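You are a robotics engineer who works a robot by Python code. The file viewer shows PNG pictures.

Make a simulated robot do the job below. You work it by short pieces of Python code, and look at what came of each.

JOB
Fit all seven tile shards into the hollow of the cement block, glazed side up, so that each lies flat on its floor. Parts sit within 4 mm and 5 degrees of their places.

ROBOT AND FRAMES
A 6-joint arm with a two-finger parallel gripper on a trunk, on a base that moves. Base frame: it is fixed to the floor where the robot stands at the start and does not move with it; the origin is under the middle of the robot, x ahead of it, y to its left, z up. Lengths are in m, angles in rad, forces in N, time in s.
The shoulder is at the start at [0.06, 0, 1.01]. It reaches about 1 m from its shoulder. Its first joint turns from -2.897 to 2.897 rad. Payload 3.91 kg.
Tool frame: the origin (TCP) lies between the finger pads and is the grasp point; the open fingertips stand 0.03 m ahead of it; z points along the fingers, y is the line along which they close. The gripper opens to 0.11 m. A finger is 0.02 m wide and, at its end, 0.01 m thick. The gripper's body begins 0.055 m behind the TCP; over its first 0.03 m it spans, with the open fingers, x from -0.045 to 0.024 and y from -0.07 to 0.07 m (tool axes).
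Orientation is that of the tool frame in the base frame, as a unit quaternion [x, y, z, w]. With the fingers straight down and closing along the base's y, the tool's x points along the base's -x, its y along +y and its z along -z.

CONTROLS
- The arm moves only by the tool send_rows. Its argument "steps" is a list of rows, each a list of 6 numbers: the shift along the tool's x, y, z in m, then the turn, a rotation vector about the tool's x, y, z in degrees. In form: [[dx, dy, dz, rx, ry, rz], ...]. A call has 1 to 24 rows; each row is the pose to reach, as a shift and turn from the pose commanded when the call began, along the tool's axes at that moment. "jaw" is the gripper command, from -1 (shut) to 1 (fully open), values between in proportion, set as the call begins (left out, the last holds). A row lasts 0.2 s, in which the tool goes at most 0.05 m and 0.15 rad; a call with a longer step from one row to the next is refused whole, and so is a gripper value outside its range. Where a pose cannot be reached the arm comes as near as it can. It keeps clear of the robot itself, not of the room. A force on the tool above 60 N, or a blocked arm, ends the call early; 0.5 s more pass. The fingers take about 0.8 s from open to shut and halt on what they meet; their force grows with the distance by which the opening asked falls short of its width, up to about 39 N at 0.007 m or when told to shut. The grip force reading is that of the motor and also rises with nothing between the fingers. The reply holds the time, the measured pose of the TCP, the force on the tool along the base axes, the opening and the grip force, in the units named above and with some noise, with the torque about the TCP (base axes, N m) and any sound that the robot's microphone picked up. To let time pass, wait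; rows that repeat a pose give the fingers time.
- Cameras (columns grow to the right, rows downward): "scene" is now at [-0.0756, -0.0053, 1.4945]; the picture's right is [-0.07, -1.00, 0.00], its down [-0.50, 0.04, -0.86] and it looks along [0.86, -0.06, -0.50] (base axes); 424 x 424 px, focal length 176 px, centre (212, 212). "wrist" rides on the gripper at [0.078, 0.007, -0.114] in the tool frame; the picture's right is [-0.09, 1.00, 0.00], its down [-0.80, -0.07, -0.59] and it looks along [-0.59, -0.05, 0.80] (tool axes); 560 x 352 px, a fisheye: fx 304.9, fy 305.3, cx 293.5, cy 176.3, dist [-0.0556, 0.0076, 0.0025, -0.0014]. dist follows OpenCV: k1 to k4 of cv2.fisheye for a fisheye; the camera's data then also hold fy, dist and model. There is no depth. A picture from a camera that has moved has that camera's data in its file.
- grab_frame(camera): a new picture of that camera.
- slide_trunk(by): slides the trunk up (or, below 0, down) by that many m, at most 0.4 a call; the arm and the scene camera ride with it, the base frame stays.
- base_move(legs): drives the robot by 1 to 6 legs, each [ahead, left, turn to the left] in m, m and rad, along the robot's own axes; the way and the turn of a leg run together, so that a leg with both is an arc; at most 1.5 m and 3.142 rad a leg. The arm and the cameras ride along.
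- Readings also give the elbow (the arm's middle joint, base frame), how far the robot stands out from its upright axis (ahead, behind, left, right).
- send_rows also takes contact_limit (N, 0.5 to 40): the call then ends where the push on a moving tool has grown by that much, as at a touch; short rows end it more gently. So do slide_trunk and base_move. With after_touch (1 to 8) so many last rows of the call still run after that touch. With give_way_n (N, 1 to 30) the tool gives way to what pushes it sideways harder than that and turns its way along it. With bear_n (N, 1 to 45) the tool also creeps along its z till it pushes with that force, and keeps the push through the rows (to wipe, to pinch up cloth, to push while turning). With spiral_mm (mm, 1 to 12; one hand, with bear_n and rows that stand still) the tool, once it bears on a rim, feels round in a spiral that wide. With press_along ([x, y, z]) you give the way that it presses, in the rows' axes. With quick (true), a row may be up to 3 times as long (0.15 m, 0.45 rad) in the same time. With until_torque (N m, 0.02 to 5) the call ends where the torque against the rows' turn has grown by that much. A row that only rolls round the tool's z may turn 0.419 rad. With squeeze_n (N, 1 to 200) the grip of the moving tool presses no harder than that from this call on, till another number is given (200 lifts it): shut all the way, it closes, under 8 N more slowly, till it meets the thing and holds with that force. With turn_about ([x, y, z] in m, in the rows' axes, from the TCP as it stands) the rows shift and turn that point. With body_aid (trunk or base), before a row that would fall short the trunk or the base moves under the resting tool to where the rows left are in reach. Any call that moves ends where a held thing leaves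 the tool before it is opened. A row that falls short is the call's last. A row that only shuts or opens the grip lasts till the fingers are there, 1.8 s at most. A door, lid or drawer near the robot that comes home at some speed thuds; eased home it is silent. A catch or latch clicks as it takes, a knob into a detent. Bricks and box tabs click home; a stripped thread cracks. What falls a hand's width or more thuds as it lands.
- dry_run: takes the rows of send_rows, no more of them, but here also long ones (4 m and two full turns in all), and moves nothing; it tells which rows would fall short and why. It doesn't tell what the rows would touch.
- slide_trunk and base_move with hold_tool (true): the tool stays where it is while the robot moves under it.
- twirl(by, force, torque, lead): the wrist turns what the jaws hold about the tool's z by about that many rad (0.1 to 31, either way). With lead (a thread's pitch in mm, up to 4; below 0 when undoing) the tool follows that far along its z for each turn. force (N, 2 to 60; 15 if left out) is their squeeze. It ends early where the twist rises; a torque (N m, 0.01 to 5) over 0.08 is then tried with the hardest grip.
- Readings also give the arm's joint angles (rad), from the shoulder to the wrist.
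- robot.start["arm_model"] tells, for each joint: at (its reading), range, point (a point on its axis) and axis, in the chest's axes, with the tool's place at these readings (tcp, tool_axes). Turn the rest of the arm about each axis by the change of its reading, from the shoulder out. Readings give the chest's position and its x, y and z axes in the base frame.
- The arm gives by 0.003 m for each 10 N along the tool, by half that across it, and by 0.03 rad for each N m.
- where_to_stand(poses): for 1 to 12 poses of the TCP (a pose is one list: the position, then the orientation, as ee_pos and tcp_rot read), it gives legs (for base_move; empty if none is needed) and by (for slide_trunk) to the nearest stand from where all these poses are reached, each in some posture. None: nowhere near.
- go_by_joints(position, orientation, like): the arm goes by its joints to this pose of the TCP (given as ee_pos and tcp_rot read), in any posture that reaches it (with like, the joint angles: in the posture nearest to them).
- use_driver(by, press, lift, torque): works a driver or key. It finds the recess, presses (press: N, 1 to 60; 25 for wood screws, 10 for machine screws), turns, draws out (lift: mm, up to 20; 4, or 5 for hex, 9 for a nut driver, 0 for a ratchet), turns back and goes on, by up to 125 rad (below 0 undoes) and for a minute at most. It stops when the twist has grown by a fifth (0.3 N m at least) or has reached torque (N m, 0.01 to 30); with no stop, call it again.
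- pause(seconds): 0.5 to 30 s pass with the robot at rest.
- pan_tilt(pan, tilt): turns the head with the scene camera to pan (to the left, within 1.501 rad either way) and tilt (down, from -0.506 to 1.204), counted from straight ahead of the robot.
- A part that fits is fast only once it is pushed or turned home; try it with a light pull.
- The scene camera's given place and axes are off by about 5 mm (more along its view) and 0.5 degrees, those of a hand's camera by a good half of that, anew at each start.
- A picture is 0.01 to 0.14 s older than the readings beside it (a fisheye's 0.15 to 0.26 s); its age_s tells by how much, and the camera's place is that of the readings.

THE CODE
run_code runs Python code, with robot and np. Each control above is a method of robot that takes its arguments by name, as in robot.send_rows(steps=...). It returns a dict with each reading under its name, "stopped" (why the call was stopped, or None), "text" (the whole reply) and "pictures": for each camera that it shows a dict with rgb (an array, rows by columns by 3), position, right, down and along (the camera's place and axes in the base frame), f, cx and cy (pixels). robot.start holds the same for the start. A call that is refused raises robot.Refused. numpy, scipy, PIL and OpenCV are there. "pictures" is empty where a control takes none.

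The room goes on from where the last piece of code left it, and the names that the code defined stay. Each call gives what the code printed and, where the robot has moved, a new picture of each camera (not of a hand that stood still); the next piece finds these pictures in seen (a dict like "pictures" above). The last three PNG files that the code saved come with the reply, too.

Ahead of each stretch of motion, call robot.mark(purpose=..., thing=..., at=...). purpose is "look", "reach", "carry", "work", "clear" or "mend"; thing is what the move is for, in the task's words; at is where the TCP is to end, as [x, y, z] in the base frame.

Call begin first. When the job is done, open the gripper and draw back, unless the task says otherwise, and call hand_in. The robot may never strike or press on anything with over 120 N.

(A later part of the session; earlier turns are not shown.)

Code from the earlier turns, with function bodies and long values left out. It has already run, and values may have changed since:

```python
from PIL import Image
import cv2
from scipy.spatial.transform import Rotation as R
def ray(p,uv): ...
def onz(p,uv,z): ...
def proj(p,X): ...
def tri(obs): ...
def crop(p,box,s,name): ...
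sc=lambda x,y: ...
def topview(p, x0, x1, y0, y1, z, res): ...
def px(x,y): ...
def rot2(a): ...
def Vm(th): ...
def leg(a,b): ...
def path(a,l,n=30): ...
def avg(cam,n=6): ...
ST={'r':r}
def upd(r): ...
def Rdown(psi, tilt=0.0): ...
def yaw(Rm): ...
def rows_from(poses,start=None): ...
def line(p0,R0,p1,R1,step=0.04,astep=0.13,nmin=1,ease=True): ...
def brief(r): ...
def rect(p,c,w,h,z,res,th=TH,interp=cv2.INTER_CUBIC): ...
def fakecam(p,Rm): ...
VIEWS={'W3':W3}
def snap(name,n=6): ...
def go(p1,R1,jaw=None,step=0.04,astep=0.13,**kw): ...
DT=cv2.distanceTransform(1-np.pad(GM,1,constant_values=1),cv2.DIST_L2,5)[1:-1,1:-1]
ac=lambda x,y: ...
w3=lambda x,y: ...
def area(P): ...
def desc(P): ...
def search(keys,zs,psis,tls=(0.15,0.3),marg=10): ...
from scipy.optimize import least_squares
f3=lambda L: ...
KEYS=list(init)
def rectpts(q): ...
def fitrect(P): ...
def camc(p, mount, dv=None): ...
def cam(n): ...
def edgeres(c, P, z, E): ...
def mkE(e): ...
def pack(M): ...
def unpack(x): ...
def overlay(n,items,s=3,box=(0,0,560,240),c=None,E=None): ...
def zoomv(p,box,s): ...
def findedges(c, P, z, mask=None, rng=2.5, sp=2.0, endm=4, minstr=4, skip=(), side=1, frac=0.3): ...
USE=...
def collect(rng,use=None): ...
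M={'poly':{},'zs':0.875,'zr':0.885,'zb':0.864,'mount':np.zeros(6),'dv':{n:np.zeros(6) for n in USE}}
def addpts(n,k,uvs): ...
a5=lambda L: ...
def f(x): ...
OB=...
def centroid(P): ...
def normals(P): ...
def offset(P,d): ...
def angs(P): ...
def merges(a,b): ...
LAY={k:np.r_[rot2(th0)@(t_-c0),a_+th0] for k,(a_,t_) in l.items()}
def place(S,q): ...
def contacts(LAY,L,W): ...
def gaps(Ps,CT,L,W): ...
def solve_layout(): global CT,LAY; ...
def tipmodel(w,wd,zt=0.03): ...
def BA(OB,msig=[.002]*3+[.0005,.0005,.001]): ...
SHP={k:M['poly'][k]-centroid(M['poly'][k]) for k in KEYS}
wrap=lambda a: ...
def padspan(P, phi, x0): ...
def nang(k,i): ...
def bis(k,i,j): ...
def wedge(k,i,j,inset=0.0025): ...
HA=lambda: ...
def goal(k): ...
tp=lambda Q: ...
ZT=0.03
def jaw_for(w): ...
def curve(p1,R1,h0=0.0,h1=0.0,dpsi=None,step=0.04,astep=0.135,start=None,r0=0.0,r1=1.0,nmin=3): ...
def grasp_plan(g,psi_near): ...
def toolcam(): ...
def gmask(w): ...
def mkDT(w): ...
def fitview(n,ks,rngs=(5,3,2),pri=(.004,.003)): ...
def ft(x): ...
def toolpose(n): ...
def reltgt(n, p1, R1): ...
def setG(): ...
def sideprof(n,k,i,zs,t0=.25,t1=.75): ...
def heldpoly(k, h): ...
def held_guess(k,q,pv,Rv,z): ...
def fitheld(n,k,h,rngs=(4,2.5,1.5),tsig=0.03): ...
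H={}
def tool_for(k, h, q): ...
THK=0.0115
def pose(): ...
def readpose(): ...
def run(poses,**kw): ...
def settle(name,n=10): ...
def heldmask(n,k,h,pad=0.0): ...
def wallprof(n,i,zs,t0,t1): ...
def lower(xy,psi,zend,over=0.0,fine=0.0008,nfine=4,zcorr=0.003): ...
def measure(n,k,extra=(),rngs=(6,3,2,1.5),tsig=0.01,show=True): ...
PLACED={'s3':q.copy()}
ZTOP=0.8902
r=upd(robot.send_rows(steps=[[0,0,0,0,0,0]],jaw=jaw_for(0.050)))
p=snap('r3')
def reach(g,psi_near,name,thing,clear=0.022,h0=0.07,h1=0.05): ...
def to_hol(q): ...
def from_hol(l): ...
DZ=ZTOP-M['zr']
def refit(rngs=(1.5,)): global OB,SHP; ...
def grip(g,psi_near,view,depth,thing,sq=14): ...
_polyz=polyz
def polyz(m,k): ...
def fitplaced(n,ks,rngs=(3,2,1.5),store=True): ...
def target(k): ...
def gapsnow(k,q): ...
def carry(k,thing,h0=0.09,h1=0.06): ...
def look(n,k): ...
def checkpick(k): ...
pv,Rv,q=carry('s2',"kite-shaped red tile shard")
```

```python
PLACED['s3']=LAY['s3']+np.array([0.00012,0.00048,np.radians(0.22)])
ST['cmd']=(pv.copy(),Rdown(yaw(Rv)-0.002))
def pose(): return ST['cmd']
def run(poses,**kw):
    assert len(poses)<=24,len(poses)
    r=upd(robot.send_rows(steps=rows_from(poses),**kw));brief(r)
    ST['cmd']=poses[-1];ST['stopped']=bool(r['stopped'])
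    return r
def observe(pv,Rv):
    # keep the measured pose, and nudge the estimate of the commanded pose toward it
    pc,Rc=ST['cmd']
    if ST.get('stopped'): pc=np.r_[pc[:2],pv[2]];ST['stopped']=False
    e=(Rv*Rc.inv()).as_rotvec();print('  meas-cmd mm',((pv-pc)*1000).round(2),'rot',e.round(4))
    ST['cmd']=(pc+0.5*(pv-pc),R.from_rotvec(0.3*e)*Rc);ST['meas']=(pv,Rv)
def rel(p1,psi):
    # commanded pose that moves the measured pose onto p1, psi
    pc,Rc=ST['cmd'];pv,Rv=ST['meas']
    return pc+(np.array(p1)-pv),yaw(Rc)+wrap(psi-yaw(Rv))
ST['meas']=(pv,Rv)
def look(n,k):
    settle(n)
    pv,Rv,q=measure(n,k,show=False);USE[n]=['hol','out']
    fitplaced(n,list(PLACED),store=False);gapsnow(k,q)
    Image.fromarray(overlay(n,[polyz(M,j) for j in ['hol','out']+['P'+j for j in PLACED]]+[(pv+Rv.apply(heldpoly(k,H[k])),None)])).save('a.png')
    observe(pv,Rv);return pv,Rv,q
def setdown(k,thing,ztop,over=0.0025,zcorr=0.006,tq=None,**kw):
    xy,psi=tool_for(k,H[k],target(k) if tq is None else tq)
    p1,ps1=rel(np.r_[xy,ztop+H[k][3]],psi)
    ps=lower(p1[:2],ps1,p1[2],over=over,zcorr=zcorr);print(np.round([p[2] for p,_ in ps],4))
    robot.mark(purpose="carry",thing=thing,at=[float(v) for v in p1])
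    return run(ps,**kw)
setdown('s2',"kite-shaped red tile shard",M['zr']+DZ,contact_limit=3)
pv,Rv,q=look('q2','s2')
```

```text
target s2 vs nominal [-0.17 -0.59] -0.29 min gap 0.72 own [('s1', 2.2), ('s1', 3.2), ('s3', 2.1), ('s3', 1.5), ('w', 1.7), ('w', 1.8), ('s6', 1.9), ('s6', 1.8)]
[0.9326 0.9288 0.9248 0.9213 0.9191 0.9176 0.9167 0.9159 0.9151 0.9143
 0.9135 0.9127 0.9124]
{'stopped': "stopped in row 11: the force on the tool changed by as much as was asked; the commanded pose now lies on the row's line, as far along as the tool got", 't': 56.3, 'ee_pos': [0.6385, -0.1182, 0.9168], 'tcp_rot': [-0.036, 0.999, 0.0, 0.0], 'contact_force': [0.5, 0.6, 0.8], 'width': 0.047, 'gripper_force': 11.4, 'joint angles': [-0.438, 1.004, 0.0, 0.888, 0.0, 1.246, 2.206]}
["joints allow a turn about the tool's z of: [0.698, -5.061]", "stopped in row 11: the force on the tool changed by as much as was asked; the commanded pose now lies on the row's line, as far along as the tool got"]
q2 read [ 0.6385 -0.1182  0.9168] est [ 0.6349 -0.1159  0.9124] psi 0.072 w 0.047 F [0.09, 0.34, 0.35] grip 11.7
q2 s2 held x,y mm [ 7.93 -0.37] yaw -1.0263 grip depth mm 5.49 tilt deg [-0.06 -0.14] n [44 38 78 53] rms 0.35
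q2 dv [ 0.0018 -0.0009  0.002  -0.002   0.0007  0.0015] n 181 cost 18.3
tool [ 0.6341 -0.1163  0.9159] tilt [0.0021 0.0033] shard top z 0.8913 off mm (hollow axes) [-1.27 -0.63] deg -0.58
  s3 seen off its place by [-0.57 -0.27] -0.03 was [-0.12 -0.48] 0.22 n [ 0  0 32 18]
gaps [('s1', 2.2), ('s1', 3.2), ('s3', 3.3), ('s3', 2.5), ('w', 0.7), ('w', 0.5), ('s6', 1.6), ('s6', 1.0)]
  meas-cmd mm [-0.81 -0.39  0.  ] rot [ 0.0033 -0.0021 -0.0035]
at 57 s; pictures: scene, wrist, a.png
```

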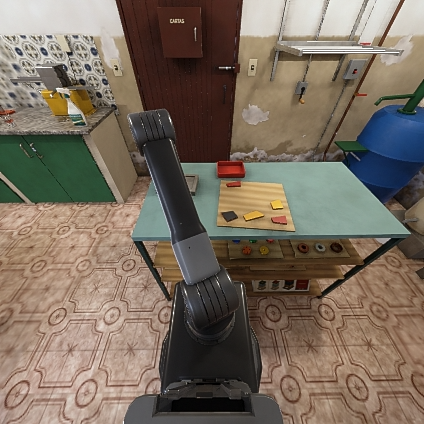

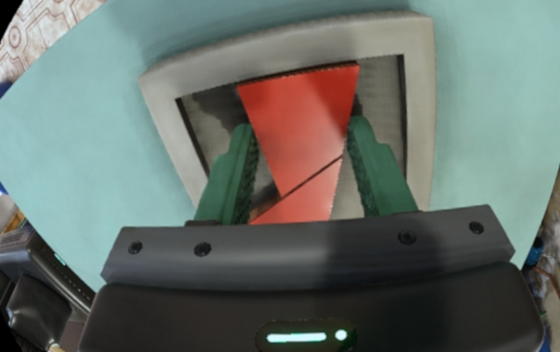

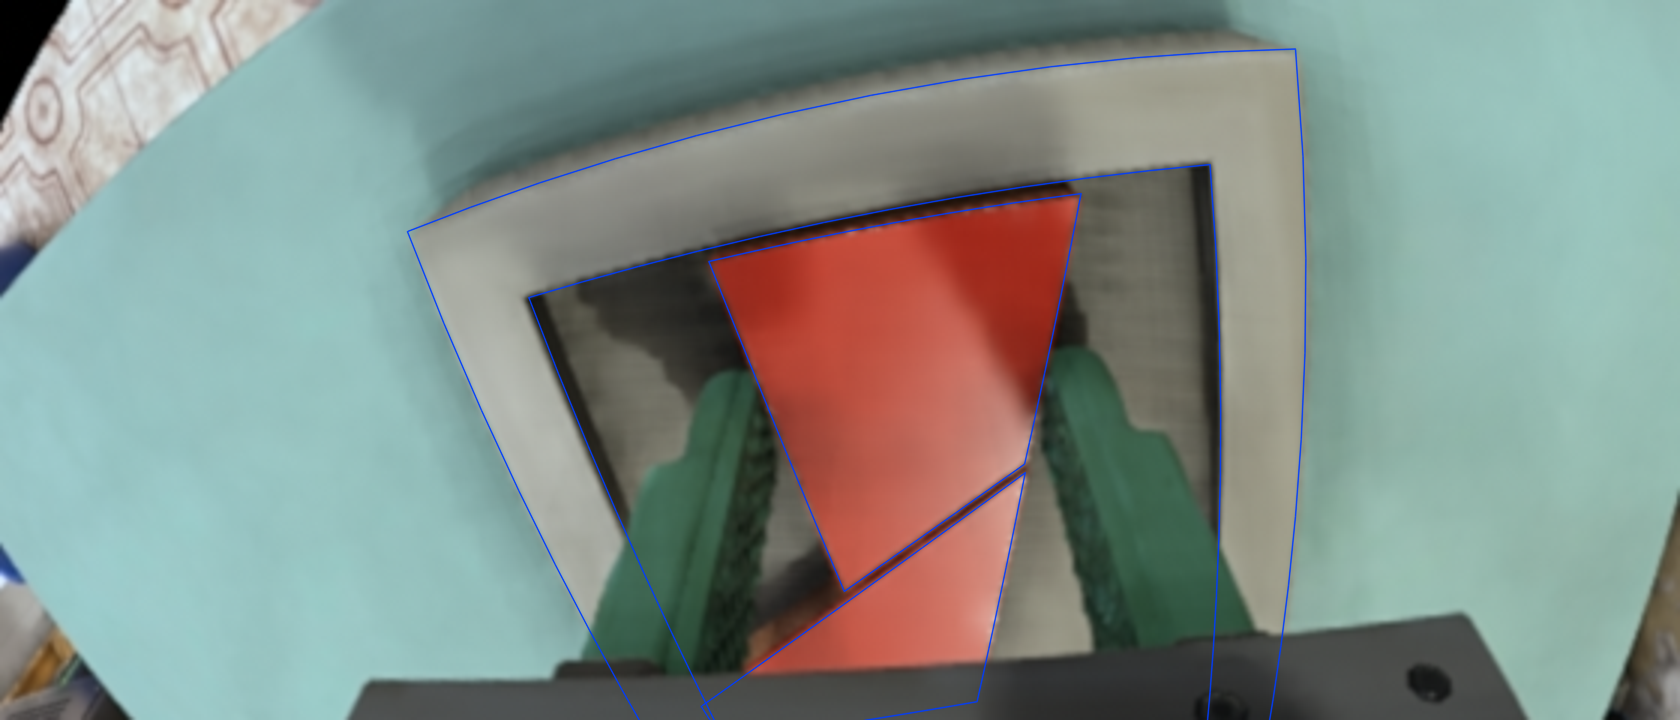

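```python
def collect(rng,use=None):
    OB=[]
    for n,ks in (use or USE).items():
        c=cam(n)
        for k in ks:
            P,z=polyz(M,k);skip=()
            if k=='out' and n not in('W3','B','g3','h3'): skip=[i for i in range(4) if (c['position'][:2]-P[i])@normals(P)[i]>-0.003]
            e=findedges(c,P,z,mask=VIEWS[n].get('DT',DT),rng=rng,sp=2 if k in KEYS else 3,side=-1 if k=='hol' else 1,skip=skip)
            if len(e)>3: OB.append((n,k,mkE(e)))
    return OB
def blockmask(n,base=None,skipk=()):
    # hide rim stretches that placed shards cover in this view
    c=cam(n);m=(VIEWS[n]['DT']<=0).astype(np.uint8) if base is None else base.copy()
    for k in PLACED:
        if k in skipk: continue
        P,z=polyz(M,'P'+k);pts=np.vstack([np.c_[P[i]+np.linspace(0,1,6)[:,None]*(P[(i+1)%4]-P[i]),np.full(6,z)] for i in range(4)])
        uv=proj(c,pts);mm=np.zeros_like(m);cv2.fillPoly(mm,[np.round(uv).astype(np.int32)],1);m|=cv2.erode(mm,np.ones((5,5),np.uint8))
    return cv2.distanceTransform(1-np.pad(m,1,constant_values=1),cv2.DIST_L2,5)[1:-1,1:-1]
def seated(n,k,q0,DTm=None):
    # planar pose of shard k in view n if its top is at the seated height
    c=cam(n);z=M['zr']+DZ;q=np.array(q0);DTm=mkDT(VIEWS[n]['width'])+2 if DTm is None else DTm
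    for rng in (3,2,1.5):
        E=mkE(findedges(c,place(SHP[k],q),z,mask=DTm,rng=rng,sp=1.5))
        q=least_squares(lambda x:edgeres(c,place(SHP[k],x),z,E),q,x_scale=[1e-3,1e-3,.02],loss='cauchy',f_scale=.4).x
    l=to_hol(q);print(n,k,'seated off',(-(l-LAY[k])[:2]*1000).round(2),round(np.degrees(wrap(l[2]-LAY[k][2])),2),'rms',edgeres(c,place(SHP[k],q),z,E).std().round(2));return q
fitview('p2',['hol','out'],rngs=(2,1.5));fitview('q2',['hol','out'],rngs=(2,1.5));pv,Rv=toolpose('q2');print(pv)
qs=seated('q2','s2',q);gapsnow('s2',qs);fitplaced('q2',['s3'],store=False)
```

```text
p2 dv [ 0.0023 -0.0008 -0.0006 -0.0013  0.0012  0.0006] n 180 cost 10.9
q2 dv [ 0.0022 -0.0013  0.0021 -0.0015  0.0008  0.0015] n 143 cost 8.5
[ 0.63459875 -0.11619997  0.91586002]
q2 s2 seated off [-0.14 -0.79] -0.92 rms 0.48
gaps [('s1', 1.8), ('s1', 3.1), ('s3', 2.6), ('s3', 1.6), ('w', 2.1), ('w', 1.5), ('s6', 1.5), ('s6', 0.5)]
  s3 seen off its place by [-0.2  -0.13] 0.12 was [-0.12 -0.48] 0.22 n [ 0  0 33 18]
at 57 s; pictures: none, as the robot has not moved
```

```python
ST['meas']=(pv,Rv)
p1,ps1=rel(pv+np.r_[rot2(M['hol'][2])@[0.0002,0.0006],0.0002],yaw(Rv)+np.radians(0.55))
robot.mark(purpose="carry",thing="kite-shaped red tile shard",at=[float(v) for v in p1])
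run([(p1,R.from_rotvec([0,0,wrap(ps1-yaw(pose()[1]))])*pose()[1])])
pv,Rv,q=look('q2b','s2');qs=seated('q2b','s2',q);gapsnow('s2',qs)
```

```text
{'stopped': None, 't': 57.2, 'ee_pos': [0.6387, -0.1181, 0.9168], 'tcp_rot': [-0.041, 0.999, 0.0, 0.001], 'contact_force': [0.4, -0.1, -0.1], 'width': 0.047, 'gripper_force': 11.5, 'joint angles': [-0.438, 1.004, 0.0, 0.888, -0.002, 1.248, 2.197]}
["joints allow a turn about the tool's z of: [0.698, -5.061]"]
q2b read [ 0.6387 -0.1181  0.9168] est [ 0.6346 -0.1155  0.9161] psi 0.082 w 0.047 F [0.06, 0.1, -0.08] grip 11.8
q2b s2 held x,y mm [ 7.88 -0.37] yaw -1.0268 grip depth mm 5.41 tilt deg [-0.03  0.  ] n [44 37 79 54] rms 0.38
q2b dv [ 0.0026 -0.0005 -0.0003 -0.0017  0.0015  0.001 ] n 144 cost 8.9
tool [ 0.6348 -0.1161  0.9158] tilt [0.004  0.0027] shard top z 0.8912 off mm (hollow axes) [-0.46 -0.65] deg -0.11
  s3 seen off its place by [-0.11 -0.18] 0.14 was [-0.12 -0.48] 0.22 n [ 0  0 33 19]
gaps [('s1', 2.2), ('s1', 2.9), ('s3', 2.3), ('s3', 1.8), ('w', 1.3), ('w', 1.5), ('s6', 1.3), ('s6', 1.3)]
  meas-cmd mm [ 0.22 -0.62 -0.23] rot [ 0.0017 -0.0034 -0.0034]
q2b s2 seated off [ 0.1  -0.79] -0.39 rms 0.42
gaps [('s1', 2.0), ('s1', 2.9), ('s3', 2.0), ('s3', 1.4), ('w', 2.0), ('w', 2.0), ('s6', 1.2), ('s6', 0.9)]
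at 58 s; pictures: scene, wrist, a.png
```

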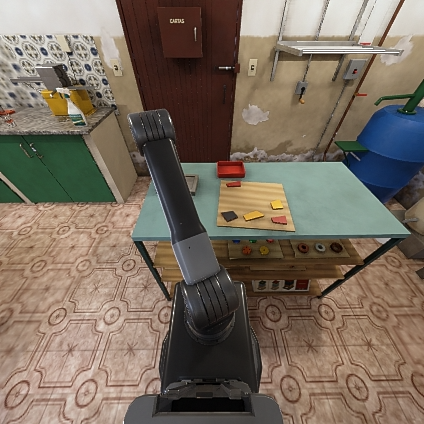

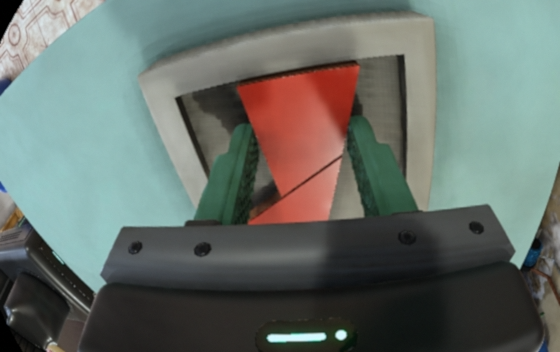

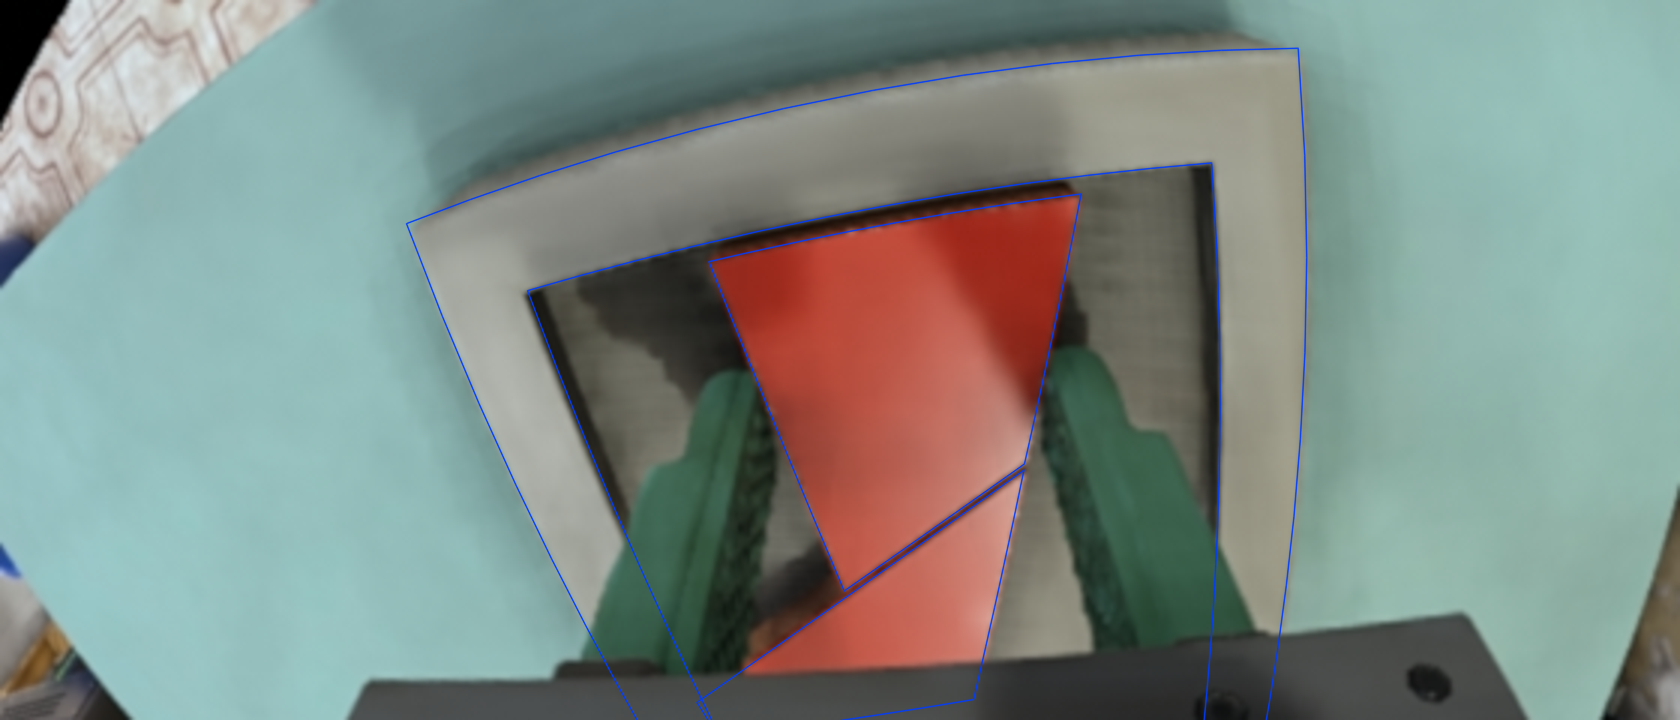

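```python
def release(k,thing,name,extra=0.009):
    robot.mark(purpose="clear",thing=thing,at=[float(v) for v in pose()[0]])
    w0=ST['r']['width']
    r=upd(robot.send_rows(steps=[[0,0,0,0,0,0]],jaw=jaw_for(w0+extra)));brief(r)
    assert r['width']>w0+extra-0.003
    p=snap(name);p['DT']=mkDT(r['width']);return p
def reach(g,psi_near,name,thing,clear=0.022,h0=0.07,h1=0.05):
    pk,psi,w=grasp_plan(g,psi_near)
    tgt=np.r_[pk,M['zs']+ZT+0.02]
    ps=curve(tgt,Rdown(psi),h0=h0,h1=h1,r0=0.1,r1=0.95)
    d=robot.dry_run(steps=rows_from(ps))['text'];print(len(ps),d)
    assert d.startswith('every row')
    robot.mark(purpose="reach",thing=thing,at=[float(v) for v in tgt-[0,0,0.025]])
    run(ps,jaw=jaw_for(w+clear))
    p=settle(name)
    ks=[k for k in KEYS if k not in PLACED]+['brd']
    fitview(name,ks,rngs=(6,4,2,1.5));USE[name]=ks
    observe(*toolpose(name))
    Image.fromarray(overlay(name,[polyz(M,k) for k in ks])).save('a.png')
p=release('s2',"kite-shaped red tile shard",'r2')
M['dv']['r2']=M['dv']['q2b'].copy();fitview('r2',['hol','out'],rngs=(3,2,1.5))
qr=seated('r2','s2',qs);PLACED['s2']=to_hol(qr);PLACED['s3']=LAY['s3']+np.array([0.00012,0.00035,np.radians(0.18)])
crop(p,(100,0,520,230),3,'b.png')
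reach('s1e',1.95,'g1',"slim red tile shard",clear=0.02)
```

```text
{'stopped': None, 't': 58.2, 'ee_pos': [0.6388, -0.1181, 0.9168], 'tcp_rot': [-0.041, 0.999, 0.0, 0.001], 'contact_force': [-0.1, 0.3, -0.4], 'width': 0.0556, 'gripper_force': 0.0, 'joint angles': [-0.438, 1.004, 0.0, 0.888, -0.002, 1.248, 2.197]}
['mean force: [-0.2, 0.11, 0.11]', "joints allow a turn about the tool's z of: [0.698, -5.061]"]
r2 dv [ 0.003  -0.0003 -0.0004 -0.0018  0.0015  0.0011] n 175 cost 8.7
r2 s2 seated off [ 0.05 -0.79] -0.47 rms 0.4
17 every row is in reach
{'stopped': None, 't': 62.8, 'ee_pos': [0.9833, -0.0407, 0.9238], 'tcp_rot': [0.832, -0.555, 0.0, 0.0], 'contact_force': [0.2, -0.2, 0.1], 'width': 0.0989, 'gripper_force': 0.1, 'joint angles': [0.106, 0.901, 0.0, 1.066, 0.003, 1.171, -0.234]}
["joints allow a turn about the tool's z of: [3.142, -2.793]"]
g1 read [ 0.982  -0.0406  0.9229] est [ 0.9792 -0.0395  0.9248] psi 1.965 w 0.0989 F [-0.12, 0.24, 0.26] grip 0.1
g1 dv [ 0.0014  0.0008 -0.0007  0.0002 -0.0004  0.0003] n 321 cost 13.3
  meas-cmd mm [ 2.23 -3.12 -2.08] rot [ 0.0035  0.0037 -0.0002]
at 63 s; pictures: scene, wrist, b.png, a.png
```

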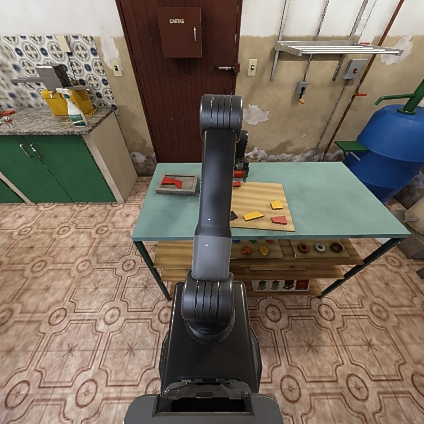

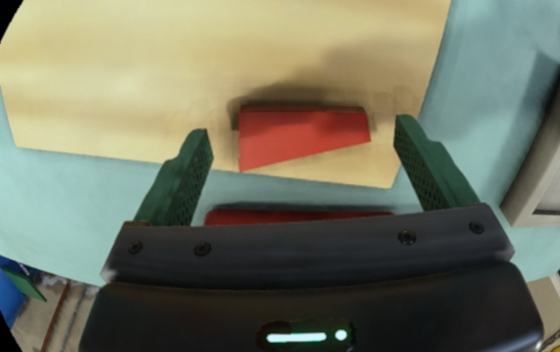

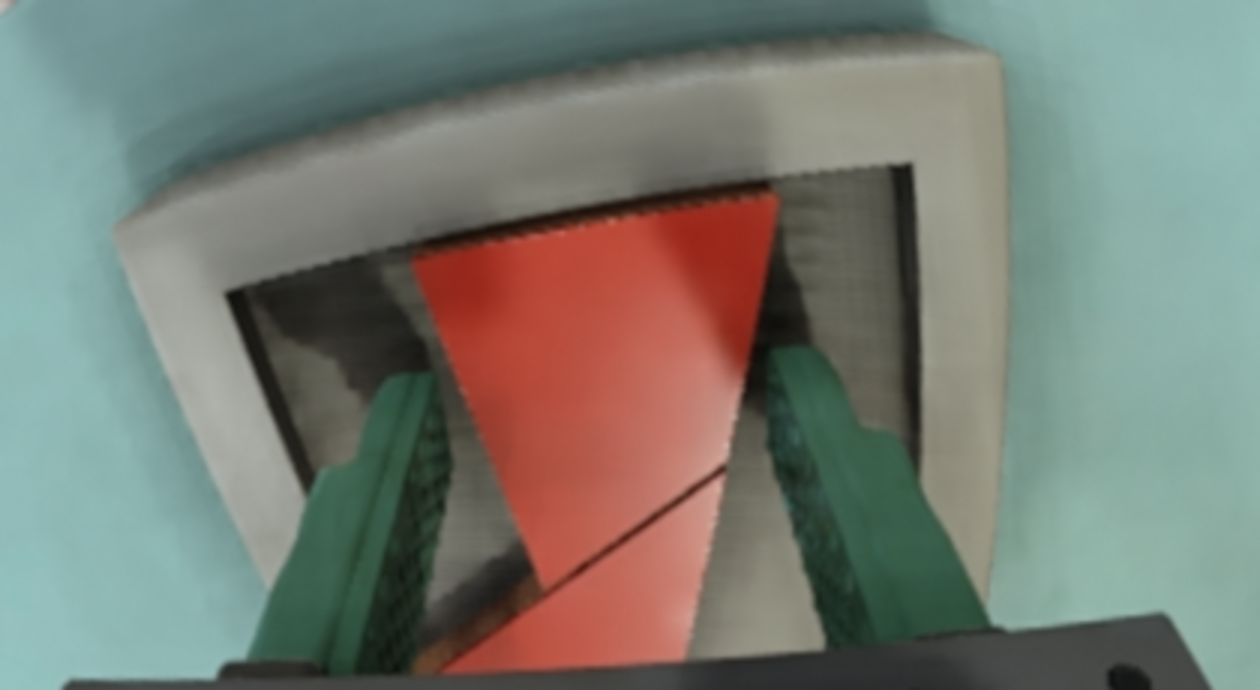

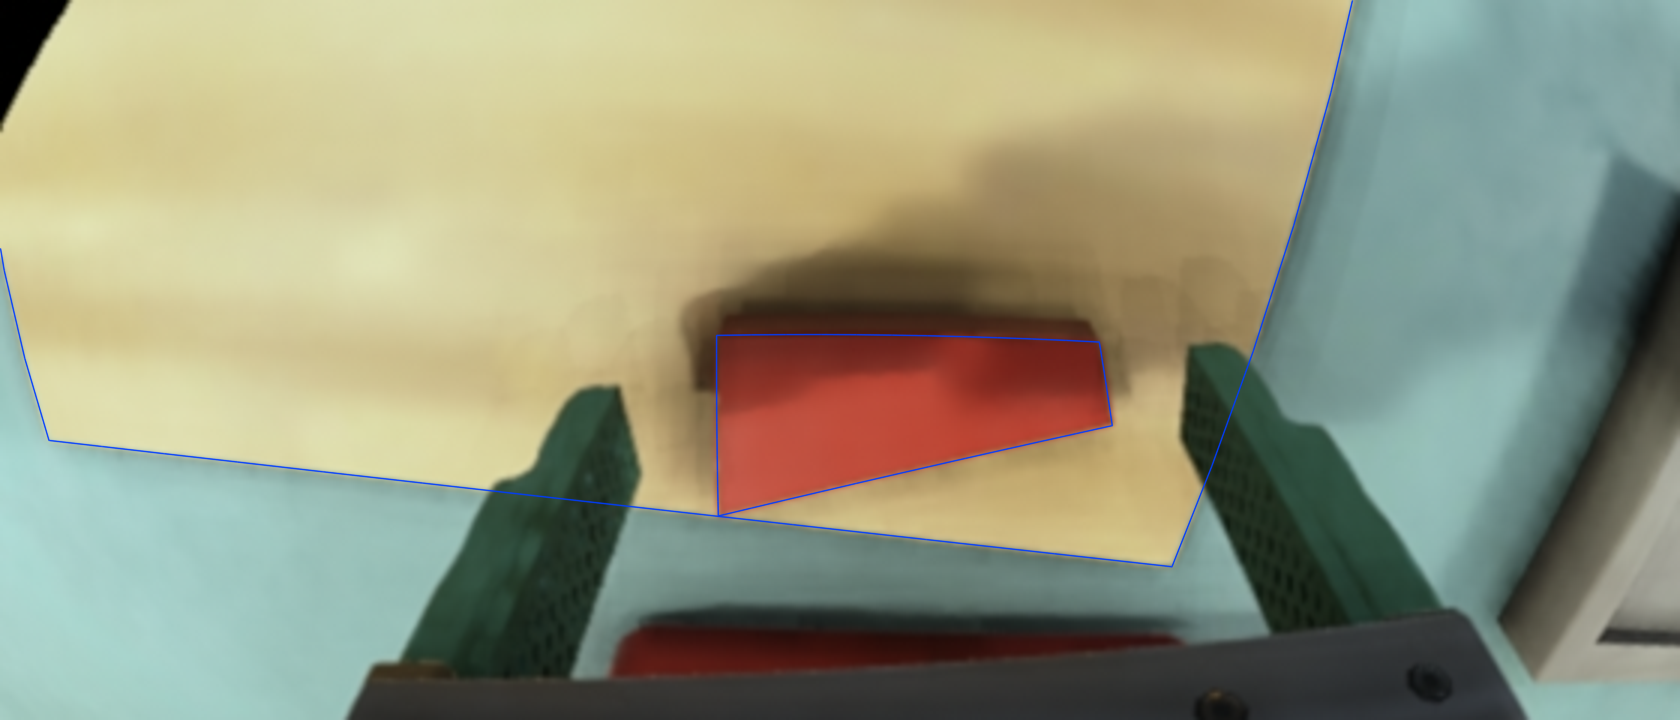

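```python
def grip(g,psi_near,view,depth,thing,sq=14):
    k=g[:2]
    pv,Rv=toolpose(view);ST['meas']=(pv,Rv)
    pk,psi,w=grasp_plan(g,psi_near);t1=np.r_[pk,M['zs']+ZT-depth];R1=Rdown(psi)
    print('move',(t1-pv).round(4),'dpsi',round(wrap(psi-yaw(Rv)),4),'expected width',round(w,4))
    assert np.linalg.norm((t1-pv)[:2])<0.007 and abs(t1[2]-pv[2]+0.025)<0.008
    p1,ps1=rel(t1,psi)
    robot.mark(purpose="reach",thing=thing,at=[float(v) for v in t1])
    run(curve(p1,Rdown(ps1),h1=0.012,step=0.011,nmin=4))
    r=upd(robot.send_rows(steps=[[0,0,0,0,0,0]],jaw=-1,squeeze_n=sq));brief(r)
    n='h'+k[1];p=snap(n);p['DT']=mkDT(r['width'])
    h0=held_guess(k,np.r_[centroid(M['poly'][k]),0],t1,R1,M['zs']);print('planned',h0.round(4))
    H[k]=fitheld(n,k,h0,rngs=(6,4,2.5,1.5),tsig=0.01)
    Image.fromarray(overlay(n,[(heldpoly(k,H[k]),None)],s=5,box=(170,10,440,230),c=dict(toolcam(),rgb=p['rgb']))).save('a.png')
    p['DT']=heldmask(n,k,H[k]);checkpick(k);observe(*toolpose(n))
for n in ('q2','q2b'): USE.pop(n,None)
USE['r2']=['hol','out']
refit((2,1.5))
grip('s1e',1.95,'g1',0.0053,"slim red tile shard")
```

```text
5401 167.8 [0.8751 0.8861 0.8637] [-0.0056  0.0013 -0.0031 -0.0038 -0.0022  0.0045] [ 0.683  -0.1088  0.1894  0.1686  0.1152]
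s1 (69.1d) 84.9 (90.5d) 19.2 (105.7d) 72.9 (94.7d) 42.3  area 2353
s2 (64.4d) 43.0 (138.3d) 49.1 (72.4d) 58.0 (84.9d) 69.1  area 2698
s3 (116.4d) 12.3 (93.2d) 58.8 (108.1d) 59.4 (42.4d) 89.6  area 2153
s4 (94.7d) 58.5 (69.0d) 53.5 (111.0d) 43.5 (85.3d) 50.1  area 2547
s5 (74.9d) 68.2 (88.5d) 24.5 (111.9d) 59.1 (84.8d) 46.6  area 2204
s6 (58.6d) 44.0 (115.9d) 71.7 (95.1d) 30.7 (90.4d) 94.1  area 2861
s7 (90.9d) 40.9 (106.0d) 61.0 (71.7d) 58.6 (91.4d) 56.3  area 2851
gap, wall gap [1.25592215 1.98374133] rms 0.2976855290742352 0.6189906775109902
move [-0.0023  0.003  -0.0231] dpsi -0.0032 expected width 0.0791
{'stopped': None, 't': 64.6, 'ee_pos': [0.9778, -0.0355, 0.9], 'tcp_rot': [0.832, -0.555, -0.001, 0.001], 'contact_force': [0.0, -0.4, -0.1], 'width': 0.0989, 'gripper_force': 0.0, 'joint angles': [0.103, 0.941, 0.0, 1.063, 0.003, 1.134, -0.23]}
["joints allow a turn about the tool's z of: [3.142, -2.793]"]
{'stopped': None, 't': 66.7, 'ee_pos': [0.9801, -0.0372, 0.9013], 'tcp_rot': [0.831, -0.556, -0.001, -0.002], 'contact_force': [-1.6, -0.5, 1.1], 'width': 0.0801, 'gripper_force': 11.3, 'joint angles': [0.101, 0.939, 0.0, 1.068, -0.002, 1.129, -0.225]}
['mean force: [0.01, 0.14, 0.16]', "joints allow a turn about the tool's z of: [3.142, -2.793]"]
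planned [-0.0067 -0.0052 -1.9633  0.0247  0.      0.    ]
h1 s1 held x,y mm [-5.89 -5.82] yaw -1.9642 grip depth mm 3.58 tilt deg [-0.08  0.36] n [96  4 85 10] rms 0.36
h1 dv [-0.0006 -0.0005 -0.0006 -0.0003  0.0001  0.0003] n 145 cost 1.6
tool by board [ 0.9785 -0.0383  0.9003] est [ 0.978  -0.038   0.9006] grip depth by board 4.8
  meas-cmd mm [ 0.48 -0.32 -0.35] rot [ 0.0038 -0.0009  0.0048]
at 67 s; pictures: scene, wrist, a.png
```

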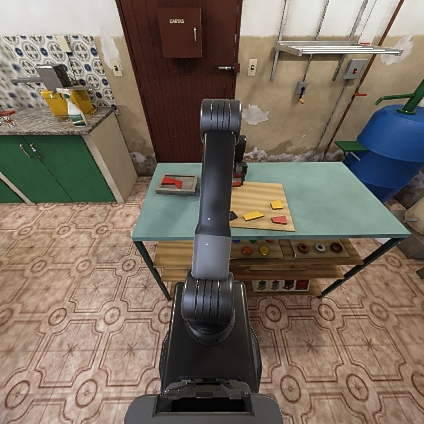

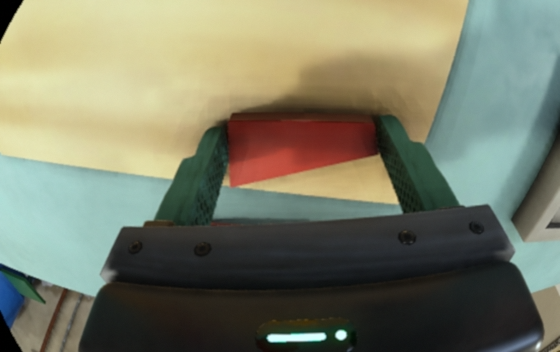

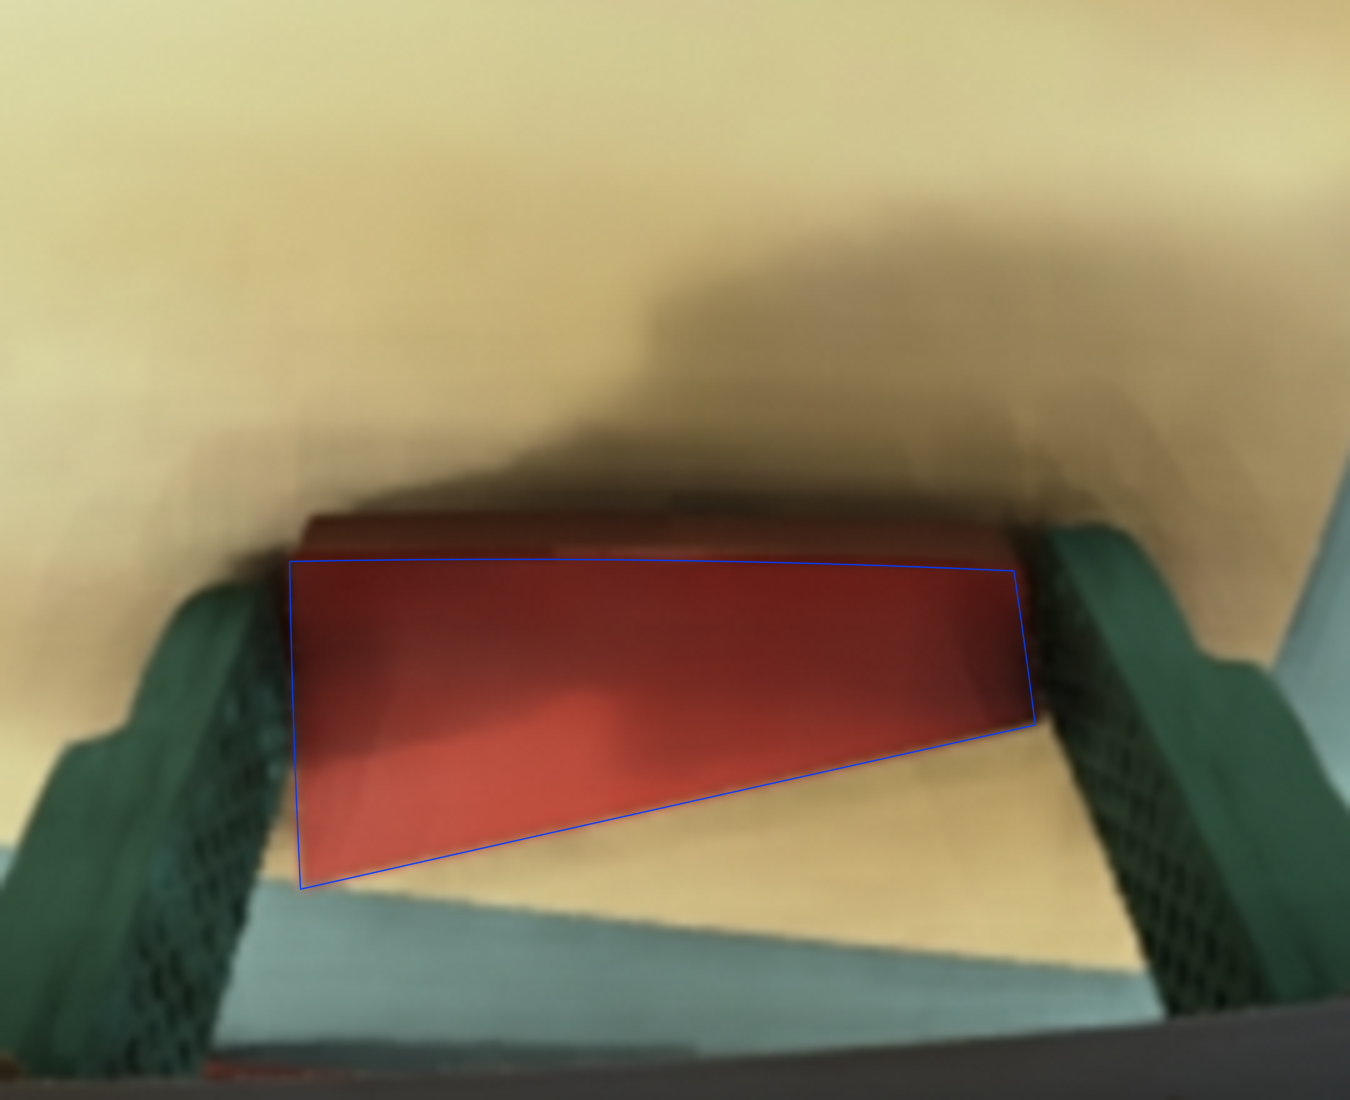

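```python
def ov2(c,items,box,s,gam=0.6):
    c=dict(c);c['rgb']=(255*(c['rgb']/255.)**gam).astype(np.uint8);return overlay(None,items,s=s,box=box,c=c)
a1=ov2(cam('g1'),[polyz(M,'s1')],(225,95,385,185),9)
a2=ov2(cam('h1'),[polyz(M,'s1')],(222,105,382,195),9,0.5)
Image.fromarray(np.vstack([a1,a2])).save('a.png')
def freefit(n,k,DTm=None):
    c=cam(n);P=M['poly'][k].copy()
    for rng in(2.5,1.5):
        e=findedges(c,P,M['zs'],mask=VIEWS[n].get('DT',DT) if DTm is None else DTm,rng=rng,sp=1.5,frac=0.5);E=mkE(e)
    r_=edgeres(c,P,M['zs'],E);d=np.linalg.norm(np.r_[centroid(P),M['zs']]-c['position'])/305*1000
    return [round(float(np.median(r_[E['i']==i])*d),2) if (E['i']==i).sum()>4 else None for i in range(4)]
for k in KEYS:
    print(k,{n:freefit(n,k) for n in USE if k in USE[n] and n not in('W3','C') and len(findedges(cam(n),M['poly'][k],M['zs'],mask=VIEWS[n].get('DT',DT)))>10})
```

```text
s1 {'A': [-0.47, 0.24, -0.57, 0.22], 'B': [0.01, 0.05, -0.11, 0.09], 'g3': [0.03, -0.15, 0.05, None], 'h3': [0.04, -0.09, 0.03, None], 'g2': [-0.06, None, -0.02, -0.04], 'g1': [-0.03, 0.11, -0.16, 0.01]}
s2 {'B': [0.1, -0.25, 0.05, -0.14], 'g2': [-0.02, 0.13, 0.0, 0.02]}
s3 {'A': [None, 0.28, -0.26, -0.05], 'B': [None, -0.02, 0.27, 0.21], 'C2': [None, 0.33, None, -0.04], 'g3': [0.02, -0.02, -0.05, -0.04]}
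s4 {'B': [-0.21, 0.1, None, None], 'C2': [0.12, -0.04, 0.05, 0.06], 'g2': [-0.03, -0.01, -0.02, -0.02]}
s5 {'C2': [0.09, -0.02, -0.05, -0.16], 'g3': [-0.11, -0.0, -0.3, None], 'g2': [-0.08, None, -0.22, -0.03]}
s6 {'C2': [-0.06, 0.01, -0.02, 0.02], 'g3': [0.04, 0.08, None, 0.07], 'h3': [0.01, 0.08, None, -0.01]}
s7 {'C2': [0.08, -0.04, 0.01, 0.02]}
at 67 s; pictures: a.png
```

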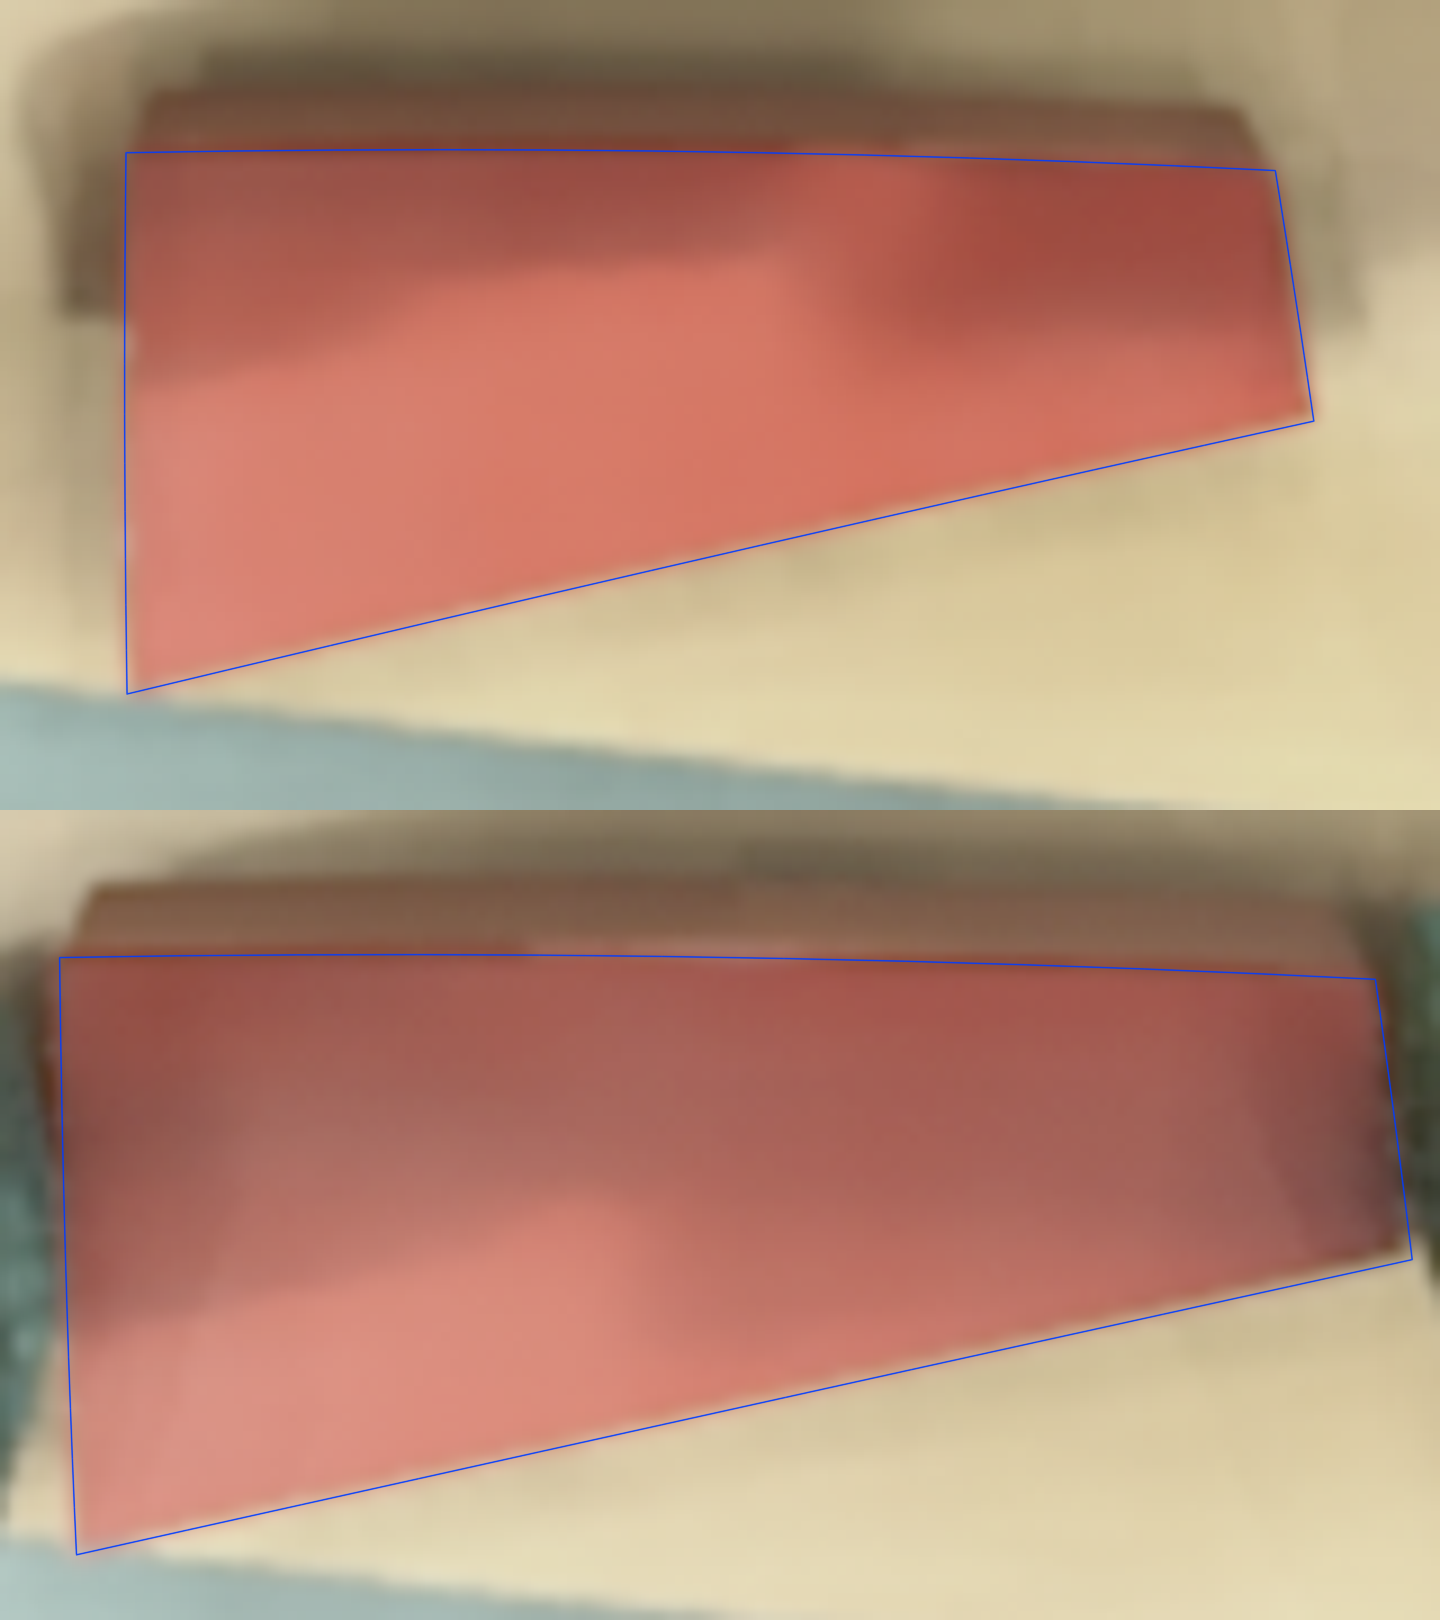

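```python
ZP={}
def fitheld(n,k,h,rngs=(3,2,1.5),tsig=0.01):
    c=dict(toolcam(),rgb=VIEWS[n]['rgb']);h=np.array(h,float);mask=mkDT(VIEWS[n]['width'])+2
    for rng in rngs:
        E=mkE(findedges(c,heldpoly(k,h),None,mask=mask,rng=rng,sp=1.5,frac=0.45))
        def f(x):
            q=edgeres(c,heldpoly(k,x),None,E)/0.8
            return np.r_[np.sign(q)*np.sqrt(np.log1p(q*q*4)/4),x[4:]/tsig,(x[3]-ZP.get(k,x[3]))/0.00015]
        s=least_squares(f,h,x_scale=[1e-3,1e-3,.02,1e-3,.02,.02]);h=s.x
    print(n,k,'held x,y mm',(h[:2]*1000).round(2),'yaw',round(wrap(h[2]),4),'grip depth mm',round((ZT-h[3])*1000,2),'tilt deg',np.degrees(h[4:]).round(2),'n',np.bincount(E['i'],minlength=4),'rms',round(edgeres(c,heldpoly(k,h),None,E).std(),2))
    return h
pv,Rv=toolpose('h1');h0=held_guess('s1',np.r_[centroid(M['poly']['s1']),0],pv,Rv,M['zs']);print(h0.round(4));ZP['s1']=h0[3]
H['s1']=fitheld('h1','s1',h0,rngs=(2,1.5))
def carry(k,thing,h0=0.09,h1=0.06):
    xy,psi=tool_for(k,H[k],target(k))
    tgt=np.r_[xy,M['zr']+DZ+0.007+THK+H[k][3]]
    ps=curve(tgt,Rdown(psi),h0=h0,h1=h1,r0=0.08,r1=0.95,step=0.036)
    d=robot.dry_run(steps=rows_from(ps))['text'];print(len(ps),d);assert d.startswith('every row')
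    robot.mark(purpose="carry",thing=thing,at=[float(v) for v in np.r_[xy,tgt[2]-0.017]])
    run(ps)
    return look('p'+k[1],k)
pv,Rv,q=carry('s1',"slim red tile shard")
```

```text
[-0.005  -0.0051 -1.9669  0.0252  0.      0.    ]
h1 s1 held x,y mm [-5.19 -5.52] yaw -1.9644 grip depth mm 4.73 tilt deg [0.02 1.13] n [96  5 89 10] rms 0.34
target s1 vs nominal [0.2 0.6] 0.27 min gap 0.91 own [('w', 1.6), ('w', 1.8), ('w', 2.0), ('w', 1.8), ('s2', 2.3), ('s2', 3.6), ('s3', 2.9), ('s3', 2.9), ('s4', 1.7), ('s4', 1.6)]
14 every row is in reach
{'stopped': None, 't': 70.6, 'ee_pos': [0.6323, -0.0784, 0.9328], 'tcp_rot': [0.71, -0.704, 0.0, -0.001], 'contact_force': [0.4, 0.0, -1.3], 'width': 0.0801, 'gripper_force': 11.4, 'joint angles': [-0.408, 1.068, 0.0, 0.703, -0.003, 1.368, 0.67]}
["joints allow a turn about the tool's z of: [2.269, -3.665]"]
p1 read [ 0.6322 -0.0786  0.9328] est [ 0.6316 -0.0812  0.9341] psi 1.5793 w 0.0801 F [0.13, 0.07, -0.45] grip 11.6
p1 s1 held x,y mm [-5.17 -5.42] yaw -1.9649 grip depth mm 4.73 tilt deg [0.08 0.81] n [96  4 88 11] rms 0.44
p1 dv [-0.0025 -0.0048 -0.0011 -0.001   0.0004 -0.0012] n 223 cost 14.7
tool [ 0.6316 -0.08    0.9318] tilt [0.0069 0.0016] shard top z 0.9065 off mm (hollow axes) [0.47 1.77] deg 0.41
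  s3 seen off its place by [-0.63 -1.18] 0.07 was [-0.07 -0.62] 0.3 n [  8  61  64 102]
  s2 seen off its place by [-0.41 -1.21] -0.18 was [-0.51 -0.8 ] -0.41 n [49 56 66 80]
gaps [('w', 0.4), ('w', 0.7), ('w', 2.2), ('w', 2.1), ('s2', 3.4), ('s2', 4.8), ('s3', 4.1), ('s3', 4.2), ('s4', 1.2), ('s4', 1.5)]
  meas-cmd mm [-0.03  1.16 -2.3 ] rot [ 0.0016 -0.0069  0.003 ]
at 71 s; pictures: scene, wrist, a.png
```

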